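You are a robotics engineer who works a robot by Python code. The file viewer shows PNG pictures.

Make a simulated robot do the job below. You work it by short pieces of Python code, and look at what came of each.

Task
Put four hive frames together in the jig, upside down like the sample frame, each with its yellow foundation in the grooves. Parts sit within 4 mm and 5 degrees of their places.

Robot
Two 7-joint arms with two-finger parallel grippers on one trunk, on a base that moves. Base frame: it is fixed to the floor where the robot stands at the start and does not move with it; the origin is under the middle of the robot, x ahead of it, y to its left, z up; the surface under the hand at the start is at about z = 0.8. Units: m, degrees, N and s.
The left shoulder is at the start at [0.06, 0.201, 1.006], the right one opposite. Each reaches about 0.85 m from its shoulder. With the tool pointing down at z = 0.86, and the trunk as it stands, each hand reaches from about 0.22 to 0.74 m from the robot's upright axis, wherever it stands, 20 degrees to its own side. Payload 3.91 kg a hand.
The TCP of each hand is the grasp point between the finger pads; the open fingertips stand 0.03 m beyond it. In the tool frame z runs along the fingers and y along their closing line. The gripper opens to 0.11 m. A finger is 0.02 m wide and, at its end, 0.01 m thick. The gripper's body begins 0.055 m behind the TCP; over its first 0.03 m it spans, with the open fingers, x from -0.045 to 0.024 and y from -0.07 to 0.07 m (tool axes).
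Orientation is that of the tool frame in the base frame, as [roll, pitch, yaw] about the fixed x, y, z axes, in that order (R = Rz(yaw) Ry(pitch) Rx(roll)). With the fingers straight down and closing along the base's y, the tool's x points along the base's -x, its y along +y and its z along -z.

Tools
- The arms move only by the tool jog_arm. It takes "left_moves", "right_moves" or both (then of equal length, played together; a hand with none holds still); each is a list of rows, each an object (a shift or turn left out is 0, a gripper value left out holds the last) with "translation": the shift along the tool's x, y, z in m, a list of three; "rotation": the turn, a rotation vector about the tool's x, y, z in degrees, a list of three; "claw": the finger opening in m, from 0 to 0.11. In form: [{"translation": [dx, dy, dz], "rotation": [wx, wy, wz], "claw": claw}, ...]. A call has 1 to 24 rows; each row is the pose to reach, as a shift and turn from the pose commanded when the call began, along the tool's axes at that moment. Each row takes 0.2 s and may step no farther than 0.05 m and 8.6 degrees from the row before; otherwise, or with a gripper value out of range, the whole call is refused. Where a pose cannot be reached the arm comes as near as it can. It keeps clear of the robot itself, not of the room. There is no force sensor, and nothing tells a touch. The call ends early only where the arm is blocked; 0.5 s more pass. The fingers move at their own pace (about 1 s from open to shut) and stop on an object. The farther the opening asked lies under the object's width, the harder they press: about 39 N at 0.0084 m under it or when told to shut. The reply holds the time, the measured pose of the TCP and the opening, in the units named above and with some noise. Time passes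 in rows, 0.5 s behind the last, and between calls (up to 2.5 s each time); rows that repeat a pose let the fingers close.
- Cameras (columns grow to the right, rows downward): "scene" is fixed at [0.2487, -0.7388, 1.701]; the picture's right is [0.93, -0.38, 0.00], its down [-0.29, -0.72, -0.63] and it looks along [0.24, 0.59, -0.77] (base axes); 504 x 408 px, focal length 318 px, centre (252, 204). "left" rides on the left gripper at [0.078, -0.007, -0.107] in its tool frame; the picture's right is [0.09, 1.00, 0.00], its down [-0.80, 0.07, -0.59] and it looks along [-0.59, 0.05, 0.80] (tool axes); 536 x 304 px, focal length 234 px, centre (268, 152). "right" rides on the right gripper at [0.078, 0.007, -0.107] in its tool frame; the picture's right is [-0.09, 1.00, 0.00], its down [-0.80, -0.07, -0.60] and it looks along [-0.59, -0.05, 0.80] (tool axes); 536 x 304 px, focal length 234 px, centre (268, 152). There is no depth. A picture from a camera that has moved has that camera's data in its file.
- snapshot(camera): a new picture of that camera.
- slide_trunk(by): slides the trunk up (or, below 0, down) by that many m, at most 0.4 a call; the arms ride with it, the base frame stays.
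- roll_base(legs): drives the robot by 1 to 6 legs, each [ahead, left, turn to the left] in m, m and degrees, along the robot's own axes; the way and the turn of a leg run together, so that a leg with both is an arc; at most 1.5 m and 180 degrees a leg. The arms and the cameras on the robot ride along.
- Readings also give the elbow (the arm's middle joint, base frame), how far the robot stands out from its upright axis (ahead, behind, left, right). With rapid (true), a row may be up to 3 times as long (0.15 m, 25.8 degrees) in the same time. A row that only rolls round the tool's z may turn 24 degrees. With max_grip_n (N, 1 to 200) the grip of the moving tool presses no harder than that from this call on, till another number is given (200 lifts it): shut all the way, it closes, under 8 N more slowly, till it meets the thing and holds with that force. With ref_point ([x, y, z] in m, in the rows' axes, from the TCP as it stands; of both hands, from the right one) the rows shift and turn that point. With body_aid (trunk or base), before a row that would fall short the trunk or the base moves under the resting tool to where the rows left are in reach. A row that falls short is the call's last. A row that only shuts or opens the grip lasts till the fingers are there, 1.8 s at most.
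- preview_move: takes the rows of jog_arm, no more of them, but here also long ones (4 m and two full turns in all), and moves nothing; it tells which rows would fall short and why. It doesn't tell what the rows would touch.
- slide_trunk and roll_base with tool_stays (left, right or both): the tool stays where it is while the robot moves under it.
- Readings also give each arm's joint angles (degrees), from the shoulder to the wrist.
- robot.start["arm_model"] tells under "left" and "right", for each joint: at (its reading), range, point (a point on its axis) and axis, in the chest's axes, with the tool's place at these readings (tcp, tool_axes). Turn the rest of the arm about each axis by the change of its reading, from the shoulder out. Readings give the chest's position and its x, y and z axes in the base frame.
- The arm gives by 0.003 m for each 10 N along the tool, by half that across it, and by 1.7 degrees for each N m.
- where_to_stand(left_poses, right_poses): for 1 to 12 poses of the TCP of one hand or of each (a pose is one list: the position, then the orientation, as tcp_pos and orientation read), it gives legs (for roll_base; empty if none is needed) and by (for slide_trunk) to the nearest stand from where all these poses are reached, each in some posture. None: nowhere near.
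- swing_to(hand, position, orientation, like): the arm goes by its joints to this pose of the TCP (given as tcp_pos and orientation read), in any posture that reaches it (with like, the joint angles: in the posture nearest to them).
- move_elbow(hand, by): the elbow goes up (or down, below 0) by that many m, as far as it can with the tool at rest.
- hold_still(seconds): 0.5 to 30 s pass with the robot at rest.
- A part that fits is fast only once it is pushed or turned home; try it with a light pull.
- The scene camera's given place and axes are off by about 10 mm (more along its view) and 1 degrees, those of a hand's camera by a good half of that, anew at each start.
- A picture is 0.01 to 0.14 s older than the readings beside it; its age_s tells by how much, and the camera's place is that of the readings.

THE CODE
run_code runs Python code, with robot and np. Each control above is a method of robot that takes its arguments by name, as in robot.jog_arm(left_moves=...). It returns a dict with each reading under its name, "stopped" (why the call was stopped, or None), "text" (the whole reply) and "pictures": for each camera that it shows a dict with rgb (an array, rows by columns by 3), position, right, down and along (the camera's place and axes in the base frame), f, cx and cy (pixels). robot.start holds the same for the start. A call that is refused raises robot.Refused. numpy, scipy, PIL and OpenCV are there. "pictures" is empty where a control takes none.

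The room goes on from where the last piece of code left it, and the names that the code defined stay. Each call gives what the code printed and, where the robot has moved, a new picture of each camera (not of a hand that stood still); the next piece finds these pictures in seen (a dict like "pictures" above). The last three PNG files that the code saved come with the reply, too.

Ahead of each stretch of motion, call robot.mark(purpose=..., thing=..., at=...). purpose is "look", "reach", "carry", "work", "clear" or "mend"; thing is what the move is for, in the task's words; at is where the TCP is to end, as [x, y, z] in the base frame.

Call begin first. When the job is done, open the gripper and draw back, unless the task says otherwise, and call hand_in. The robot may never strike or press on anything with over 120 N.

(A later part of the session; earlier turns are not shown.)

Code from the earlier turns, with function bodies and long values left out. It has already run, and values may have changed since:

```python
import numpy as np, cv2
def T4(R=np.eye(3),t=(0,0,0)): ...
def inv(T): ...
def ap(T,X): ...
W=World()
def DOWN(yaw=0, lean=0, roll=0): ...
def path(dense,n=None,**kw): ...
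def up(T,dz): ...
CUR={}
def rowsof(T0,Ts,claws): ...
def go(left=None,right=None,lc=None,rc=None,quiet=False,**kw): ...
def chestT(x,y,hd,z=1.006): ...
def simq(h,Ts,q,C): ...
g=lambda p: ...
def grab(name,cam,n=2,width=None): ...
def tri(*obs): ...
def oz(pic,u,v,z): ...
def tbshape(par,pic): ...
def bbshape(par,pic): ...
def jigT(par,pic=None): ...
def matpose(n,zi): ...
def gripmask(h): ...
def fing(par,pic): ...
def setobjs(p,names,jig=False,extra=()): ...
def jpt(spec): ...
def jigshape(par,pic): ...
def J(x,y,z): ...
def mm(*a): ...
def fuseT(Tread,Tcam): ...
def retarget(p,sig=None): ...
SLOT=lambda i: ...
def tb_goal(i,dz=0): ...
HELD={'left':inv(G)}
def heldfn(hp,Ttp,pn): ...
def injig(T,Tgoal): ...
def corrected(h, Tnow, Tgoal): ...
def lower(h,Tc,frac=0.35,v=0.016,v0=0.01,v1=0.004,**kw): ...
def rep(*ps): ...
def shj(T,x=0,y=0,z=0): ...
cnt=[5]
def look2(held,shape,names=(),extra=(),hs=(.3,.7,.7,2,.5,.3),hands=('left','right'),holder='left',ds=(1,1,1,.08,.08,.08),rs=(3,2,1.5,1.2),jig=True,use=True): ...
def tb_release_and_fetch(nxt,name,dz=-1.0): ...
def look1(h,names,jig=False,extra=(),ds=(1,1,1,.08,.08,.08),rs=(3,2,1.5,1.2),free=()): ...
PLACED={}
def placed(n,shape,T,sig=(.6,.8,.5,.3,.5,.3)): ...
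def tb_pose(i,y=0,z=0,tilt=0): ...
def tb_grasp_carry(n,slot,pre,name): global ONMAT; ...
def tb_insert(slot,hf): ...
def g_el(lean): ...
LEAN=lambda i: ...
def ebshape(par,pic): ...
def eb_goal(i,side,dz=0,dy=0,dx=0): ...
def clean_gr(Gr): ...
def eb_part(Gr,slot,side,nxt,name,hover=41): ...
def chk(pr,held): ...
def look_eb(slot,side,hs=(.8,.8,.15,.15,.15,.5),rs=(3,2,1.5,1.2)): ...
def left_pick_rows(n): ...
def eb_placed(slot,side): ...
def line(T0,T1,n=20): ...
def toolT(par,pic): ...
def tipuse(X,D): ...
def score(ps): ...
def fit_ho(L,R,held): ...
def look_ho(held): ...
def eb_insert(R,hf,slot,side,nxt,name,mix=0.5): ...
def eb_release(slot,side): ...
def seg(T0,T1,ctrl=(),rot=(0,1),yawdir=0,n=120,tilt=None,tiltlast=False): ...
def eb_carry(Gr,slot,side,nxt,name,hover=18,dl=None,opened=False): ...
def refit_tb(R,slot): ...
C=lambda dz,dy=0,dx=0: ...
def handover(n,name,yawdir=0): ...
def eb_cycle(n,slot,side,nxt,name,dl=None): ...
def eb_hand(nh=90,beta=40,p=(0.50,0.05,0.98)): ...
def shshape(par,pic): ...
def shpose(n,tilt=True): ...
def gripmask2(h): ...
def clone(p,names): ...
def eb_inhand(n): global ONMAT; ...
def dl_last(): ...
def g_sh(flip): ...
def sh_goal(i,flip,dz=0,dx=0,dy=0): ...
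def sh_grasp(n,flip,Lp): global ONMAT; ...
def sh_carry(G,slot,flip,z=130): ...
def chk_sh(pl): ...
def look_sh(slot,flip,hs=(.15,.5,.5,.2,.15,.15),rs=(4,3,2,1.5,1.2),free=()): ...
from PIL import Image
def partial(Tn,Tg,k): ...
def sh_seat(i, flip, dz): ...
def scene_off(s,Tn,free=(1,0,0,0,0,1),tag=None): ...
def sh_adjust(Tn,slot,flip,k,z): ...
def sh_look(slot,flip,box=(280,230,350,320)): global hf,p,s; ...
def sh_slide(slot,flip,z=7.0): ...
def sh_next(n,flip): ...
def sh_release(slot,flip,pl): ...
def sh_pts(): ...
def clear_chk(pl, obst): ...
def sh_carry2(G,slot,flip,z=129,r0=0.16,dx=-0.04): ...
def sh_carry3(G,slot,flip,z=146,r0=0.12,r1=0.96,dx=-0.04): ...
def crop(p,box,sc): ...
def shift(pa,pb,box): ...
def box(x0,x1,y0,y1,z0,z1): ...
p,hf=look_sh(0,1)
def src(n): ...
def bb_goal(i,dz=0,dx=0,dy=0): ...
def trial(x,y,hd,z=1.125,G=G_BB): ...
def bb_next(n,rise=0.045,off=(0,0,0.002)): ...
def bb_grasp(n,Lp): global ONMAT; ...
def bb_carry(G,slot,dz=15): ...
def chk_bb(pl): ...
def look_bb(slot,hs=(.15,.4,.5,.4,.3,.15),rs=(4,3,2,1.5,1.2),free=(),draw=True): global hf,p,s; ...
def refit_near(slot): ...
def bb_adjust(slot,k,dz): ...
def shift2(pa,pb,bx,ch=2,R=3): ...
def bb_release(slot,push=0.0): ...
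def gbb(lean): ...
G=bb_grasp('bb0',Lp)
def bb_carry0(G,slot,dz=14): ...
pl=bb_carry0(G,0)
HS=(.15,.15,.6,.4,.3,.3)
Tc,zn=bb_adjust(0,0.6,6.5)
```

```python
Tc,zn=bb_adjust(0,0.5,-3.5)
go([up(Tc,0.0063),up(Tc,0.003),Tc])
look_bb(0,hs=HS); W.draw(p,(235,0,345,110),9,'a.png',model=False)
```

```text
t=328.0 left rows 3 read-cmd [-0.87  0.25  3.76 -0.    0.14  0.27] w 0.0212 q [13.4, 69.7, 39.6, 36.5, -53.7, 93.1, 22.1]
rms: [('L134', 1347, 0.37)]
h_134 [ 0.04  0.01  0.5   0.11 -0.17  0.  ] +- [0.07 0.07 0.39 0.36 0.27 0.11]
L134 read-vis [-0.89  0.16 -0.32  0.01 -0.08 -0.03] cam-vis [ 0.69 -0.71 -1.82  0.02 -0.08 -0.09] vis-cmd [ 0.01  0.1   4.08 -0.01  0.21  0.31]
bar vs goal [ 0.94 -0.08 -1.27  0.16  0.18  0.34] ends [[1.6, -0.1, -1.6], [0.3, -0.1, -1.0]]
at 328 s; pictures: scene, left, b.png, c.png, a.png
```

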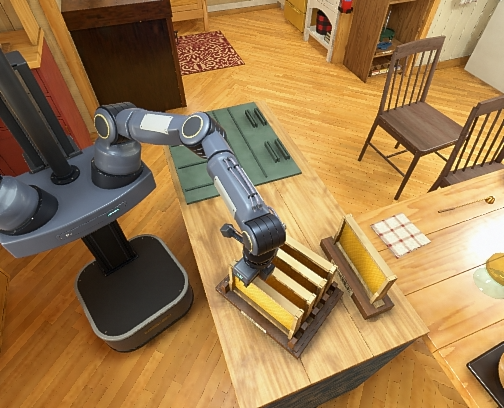

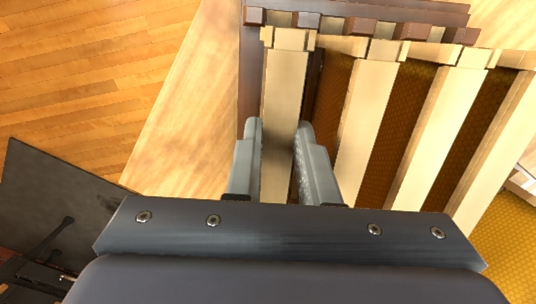

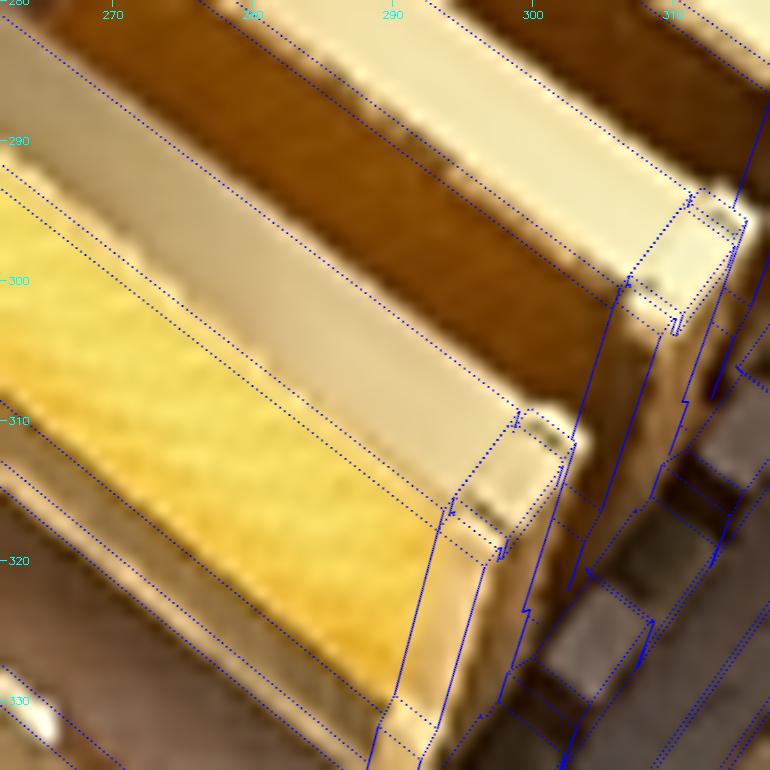

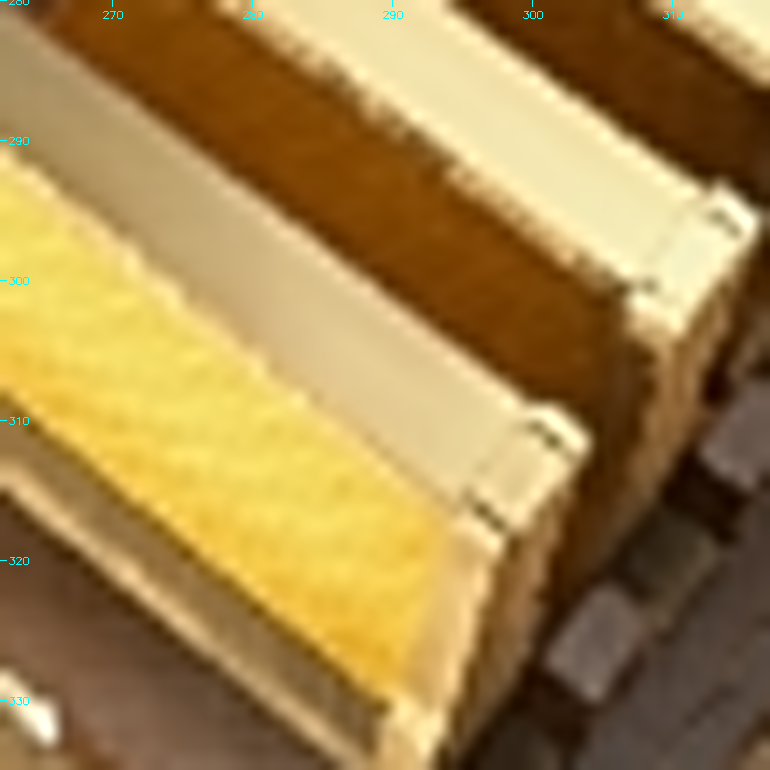

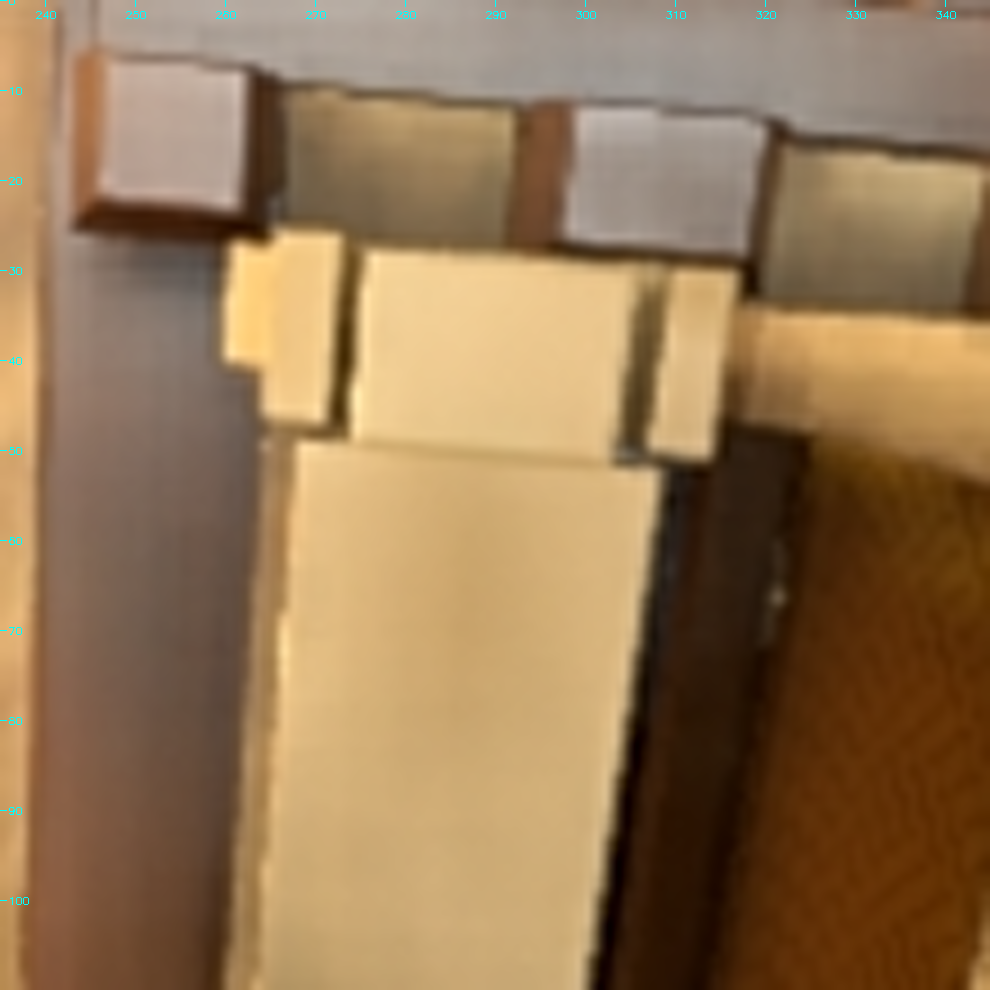

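```python
bb_release(0)
c=CUR['left']; c1=up(c,0.03)
Te=jigT(W.par)@T4(DOWN(-90,6),mm(-80,165,305)); a=c1[:3,3]
pl=path(line(c,c1)+seg(c1,Te,[a+[0,0,0.07]],rot=(0.1,0.9))[1:],w=8.5,v=0.045,v0=0.012,v1=0.008,acc=0.012)
rr=robot.preview_move(left_moves=rowsof(c,pl,[None]*len(pl))); print(rr['text']); assert 'every row' in rr['text']
robot.mark(purpose='clear',thing='finished frames',at=Te[:3,3].round(3).tolist())
go(pl,lc=[None,None,0.06])
p=look1('left',[],True,list(PLACED.values()),ds=(1.5,1.5,1.5,.1,.1,.1))
W.draw(p,(200,20,480,210),5,'a.png',model=False); W.draw(p,(200,20,480,210),5,'b.png')
s=grab('S%d'%cnt[0],'scene',8); setobjs(s,[],True,list(PLACED.values())); W.draw(s,(210,205,400,365),7,'c.png',model=False)
```

```text
t=328.7 left rows 1 read-cmd [-0.07 -0.85  2.56  0.17  0.   -0.26] w 0.0359 q [13.3, 70.0, 39.5, 36.2, -53.8, 93.1, 21.5]
rms: [('L135', 1531, 0.36)]
L135 read-vis [ 0.17 -0.25  0.86  0.05 -0.25  0.01] cam-vis [ 0.07 -0.78 -1.11 -0.06 -0.09  0.  ] vis-cmd [-0.25 -0.6   1.7   0.12  0.25 -0.27]
q_BB0 [ 0.49  0.84 -0.22 -0.23 -0.49  0.17] +- [0.09 0.12 0.74 0.48 0.36 0.06]
every row is in reach
t=330.5 left rows 7 read-cmd [-2.4   1.25  1.68 -0.27 -0.36 -0.12] w 0.0602 q [24.6, 34.0, 50.3, 83.8, -48.7, 79.8, 42.1]
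rms: [('L136', 2545, 0.31)]
L136 read-vis [-0.85  1.21 -0.1  -0.05 -0.2   0.12] cam-vis [-0.08  0.04 -0.5  -0.05 -0.1   0.04] vis-cmd [-1.55  0.04  1.78 -0.21 -0.16 -0.23]
at 330 s; pictures: scene, left, a.png, b.png, c.png
```

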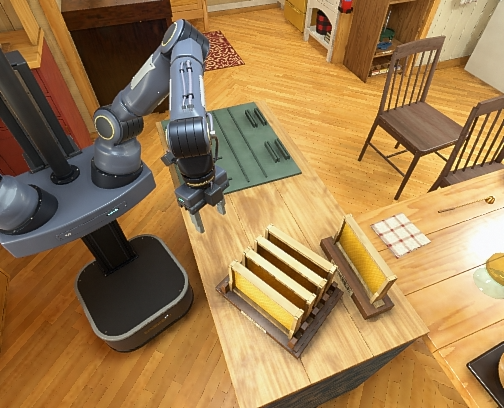

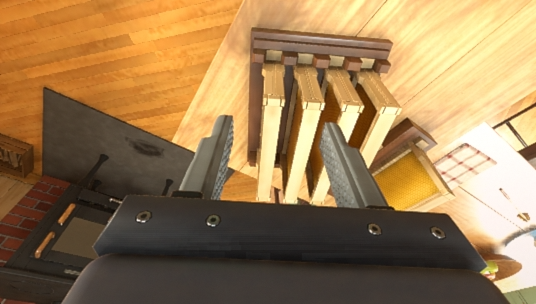

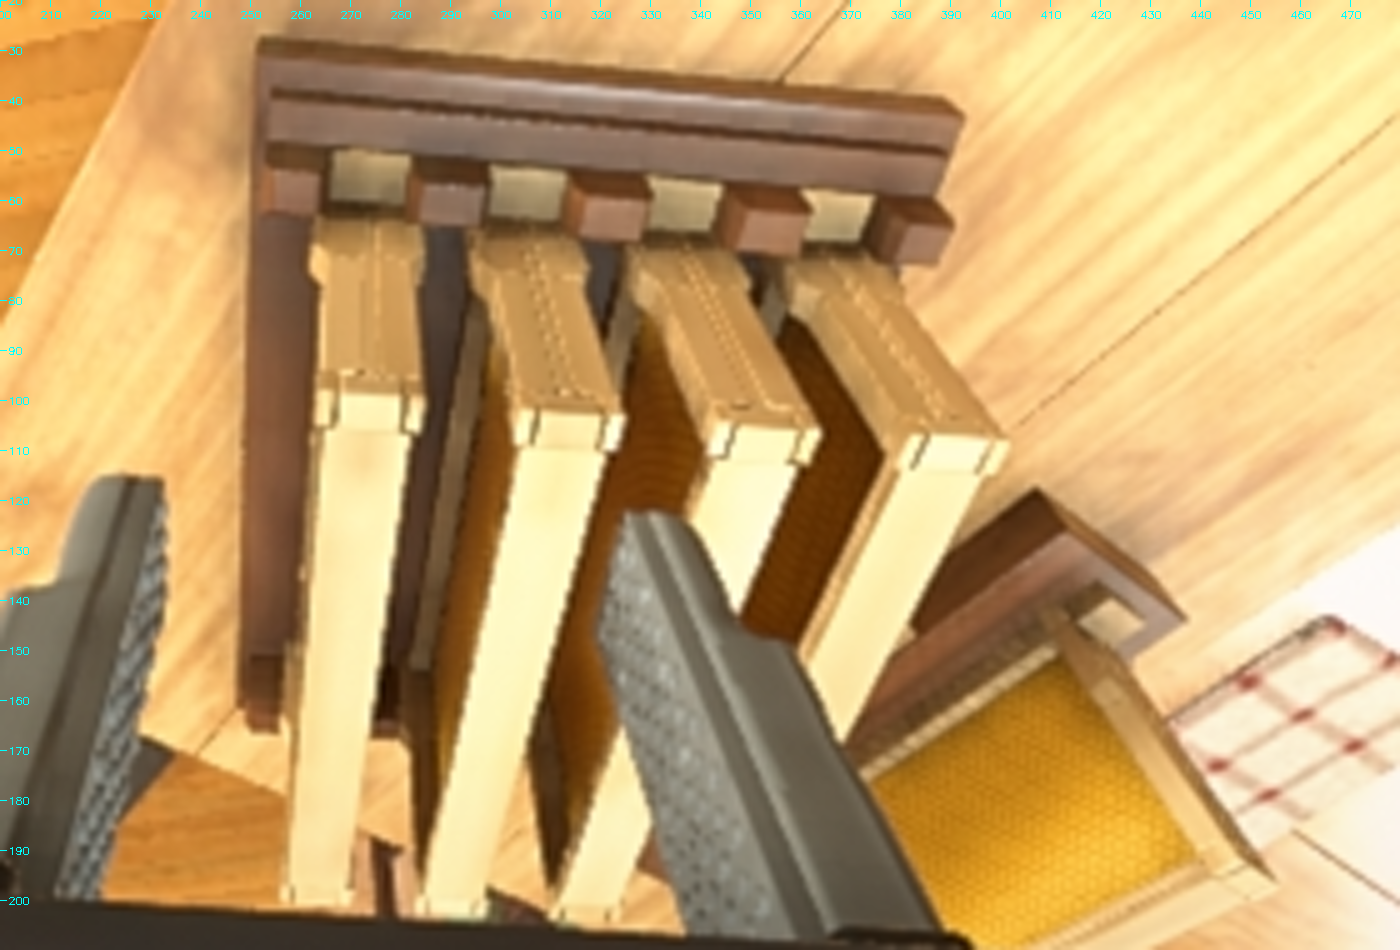

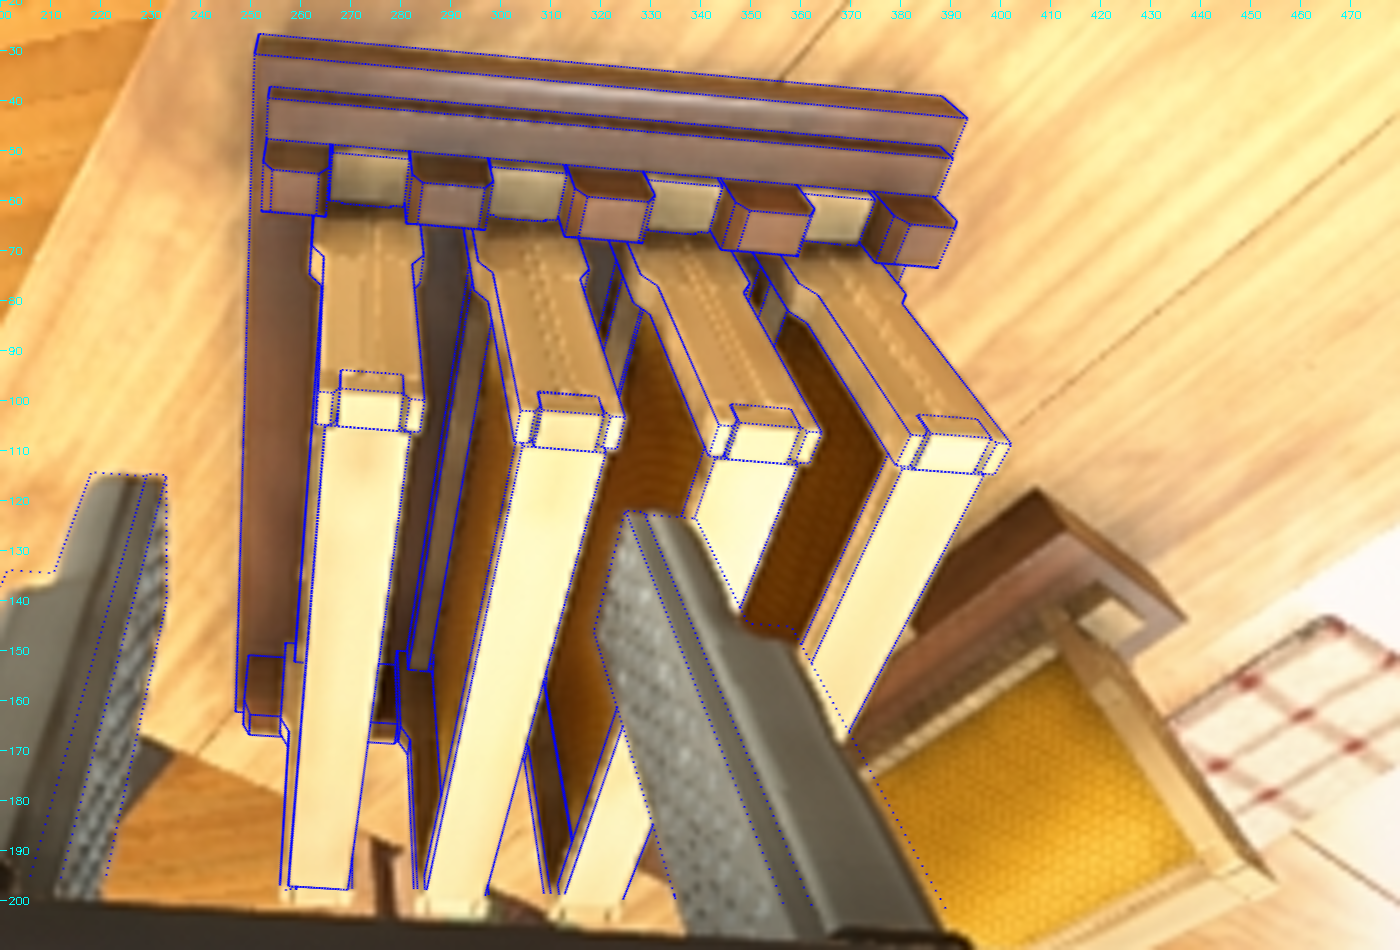

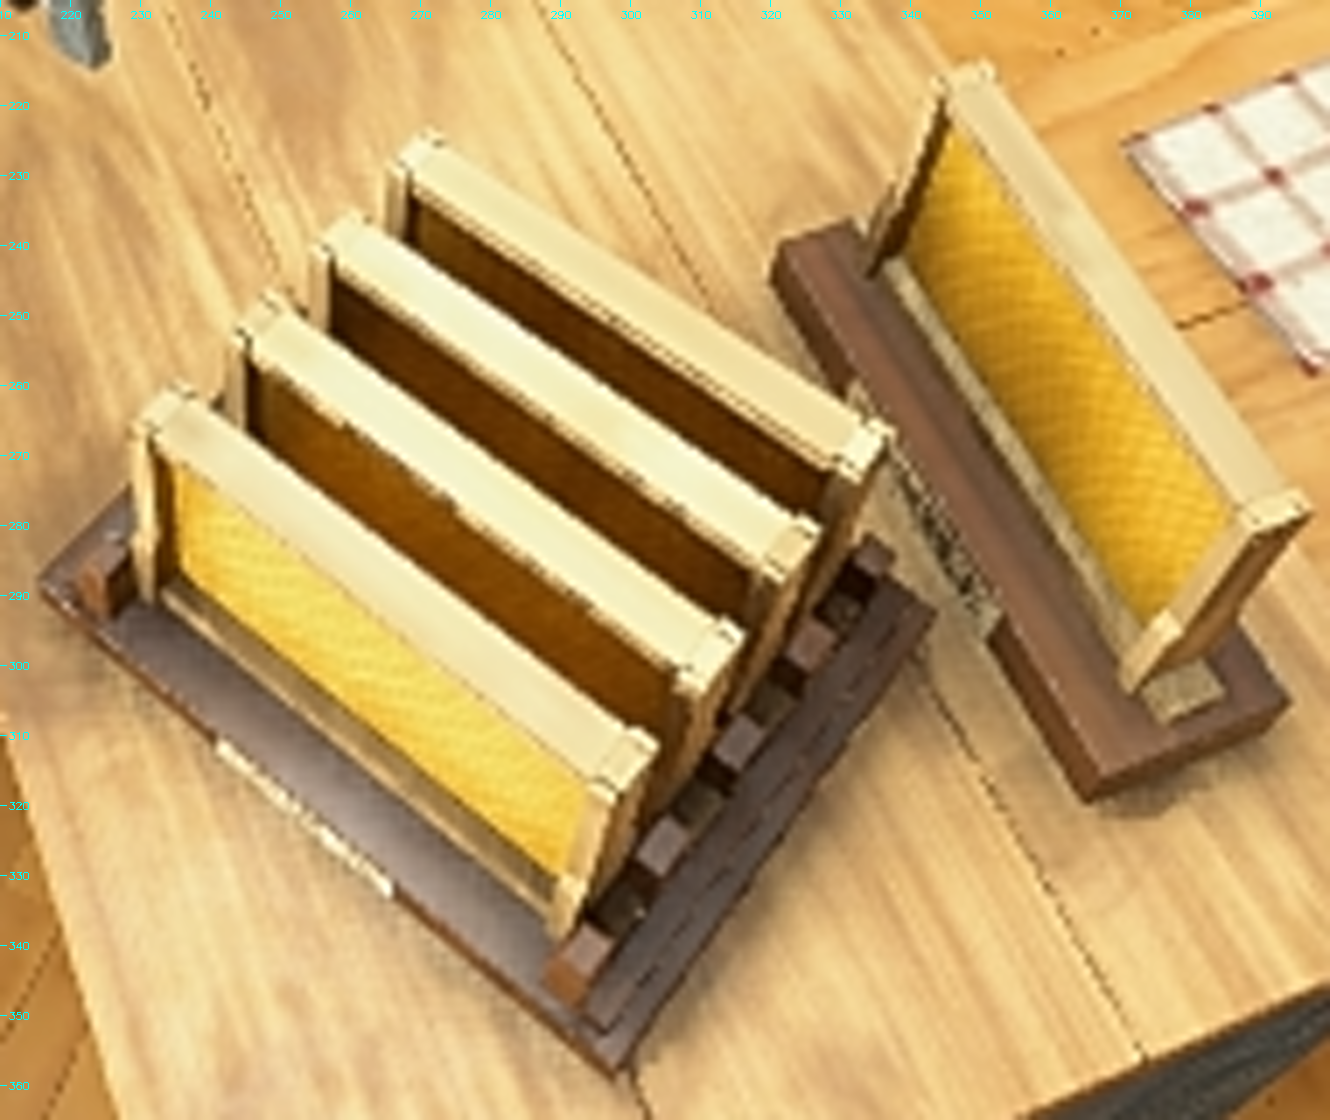

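```python
Ji=inv(jigT(W.par))
names=['q_BB%d'%i for i in range(4)]
W.fit([p],['d_'+p['name']]+names,rs=(2,1.5,1.2),thr=6,show=False)
for i in range(4):
    x=SLOT(i); x=x*1e3 if abs(x)<1 else x
    out=[]
    for n in ('TB%d'%i,'SH%d'%i,'BB%d'%i):
        T=Ji@PLACED[n][1](W.par); tilt=np.degrees(np.arccos(abs(T[2,2]))); yaw=(np.degrees(np.arctan2(T[1,1],T[0,1]))-90+90)%180-90
        out.append('%s dx %.1f dy %.1f z %.1f tilt %.1f yaw %.1f'%(n,T[0,3]*1e3-x,T[1,3]*1e3,T[2,3]*1e3,tilt,yaw))
    for e in 'RL':
        T=Ji@PLACED['EB%d%s'%(i,e)][1](W.par); g_=ap(T,mm(130,0,9.5))*1e3
        out.append('EB%s dx %.1f y %.1f z %.1f tilt %.1f'%(e,g_[0]-x,g_[1],g_[2],np.degrees(np.arccos(abs(T[2,0])))))
    print(i,' | '.join(out))
A=robot.start['pictures']['scene']['rgb']; B=np.clip(s['rgb'],0,255).astype(np.uint8)
Image.fromarray(np.hstack([A,B])).resize((2016,816),Image.LANCZOS).save('a.png')
```

```text
0 TB0 dx 0.3 dy -0.4 z 0.4 tilt 0.1 yaw -0.0 | SH0 dx 0.8 dy -0.1 z 6.8 tilt 0.1 yaw 0.1 | BB0 dx 0.4 dy 0.3 z 130.9 tilt 0.1 yaw -0.0 | EBR dx 0.5 y -100.4 z 130.0 tilt 0.1 | EBL dx 0.7 y 100.0 z 130.1 tilt 0.2
1 TB1 dx 0.3 dy -0.6 z 0.3 tilt 0.0 yaw -0.0 | SH1 dx 0.9 dy -0.6 z 7.8 tilt 0.0 yaw -0.2 | BB1 dx 0.6 dy -0.9 z 130.5 tilt 0.4 yaw -0.2 | EBR dx 0.8 y -100.6 z 130.0 tilt 0.1 | EBL dx 1.1 y 99.3 z 129.9 tilt 0.0
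2 TB2 dx 0.3 dy -0.5 z 0.2 tilt 0.1 yaw -0.1 | SH2 dx 0.9 dy -0.5 z 9.3 tilt 0.3 yaw -0.0 | BB2 dx 0.1 dy -0.7 z 131.1 tilt 0.4 yaw -0.2 | EBR dx 0.1 y -100.0 z 130.1 tilt 0.1 | EBL dx 1.0 y 99.3 z 129.9 tilt 0.1
3 TB3 dx 0.2 dy -0.5 z 0.4 tilt 0.1 yaw -0.0 | SH3 dx 0.1 dy 0.1 z 8.6 tilt 0.1 yaw 0.3 | BB3 dx -0.1 dy 0.8 z 130.4 tilt 0.3 yaw 0.4 | EBR dx 0.8 y -100.0 z 130.1 tilt 0.2 | EBL dx -0.7 y 100.4 z 129.8 tilt 0.1
at 330 s; pictures: none, as the robot has not moved
```

```python
Image.fromarray(np.hstack([np.asarray(A,np.uint8),B])).resize((1512,612),Image.LANCZOS).save('cmp.png')
```

```text
at 330 s; pictures: cmp.png
```

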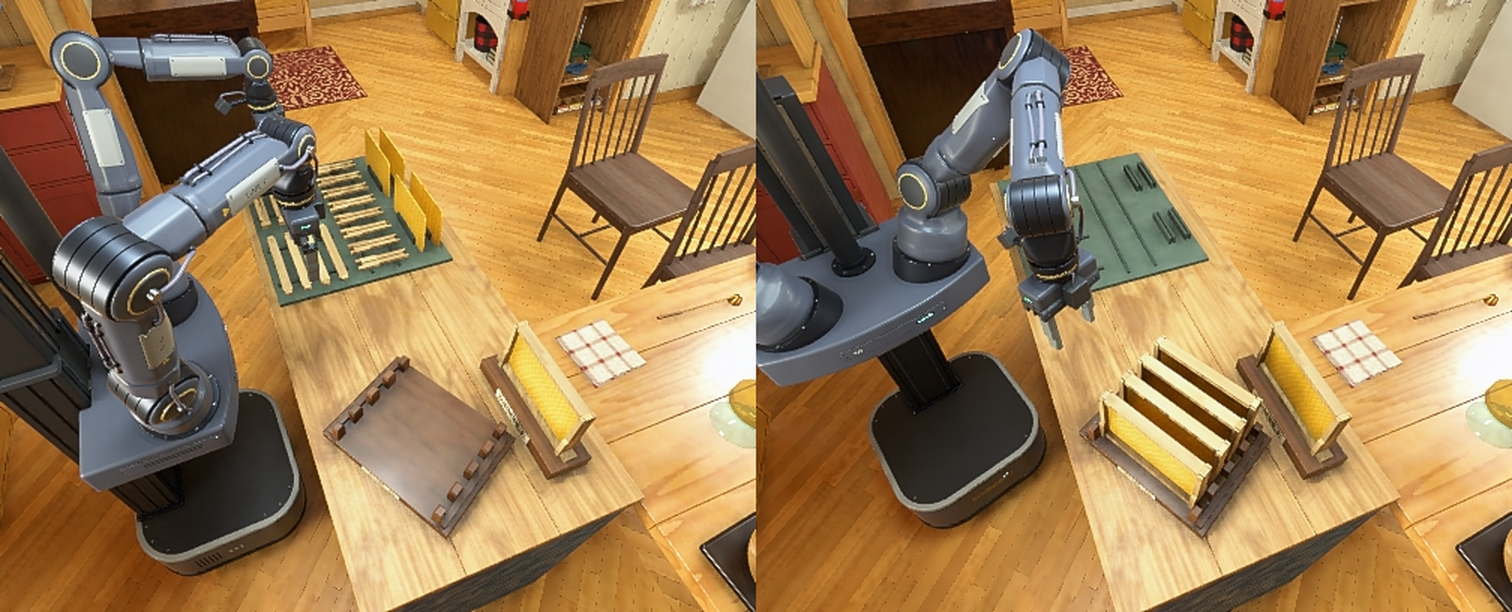

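Request:
hand_in()

```text
Handed in.
```

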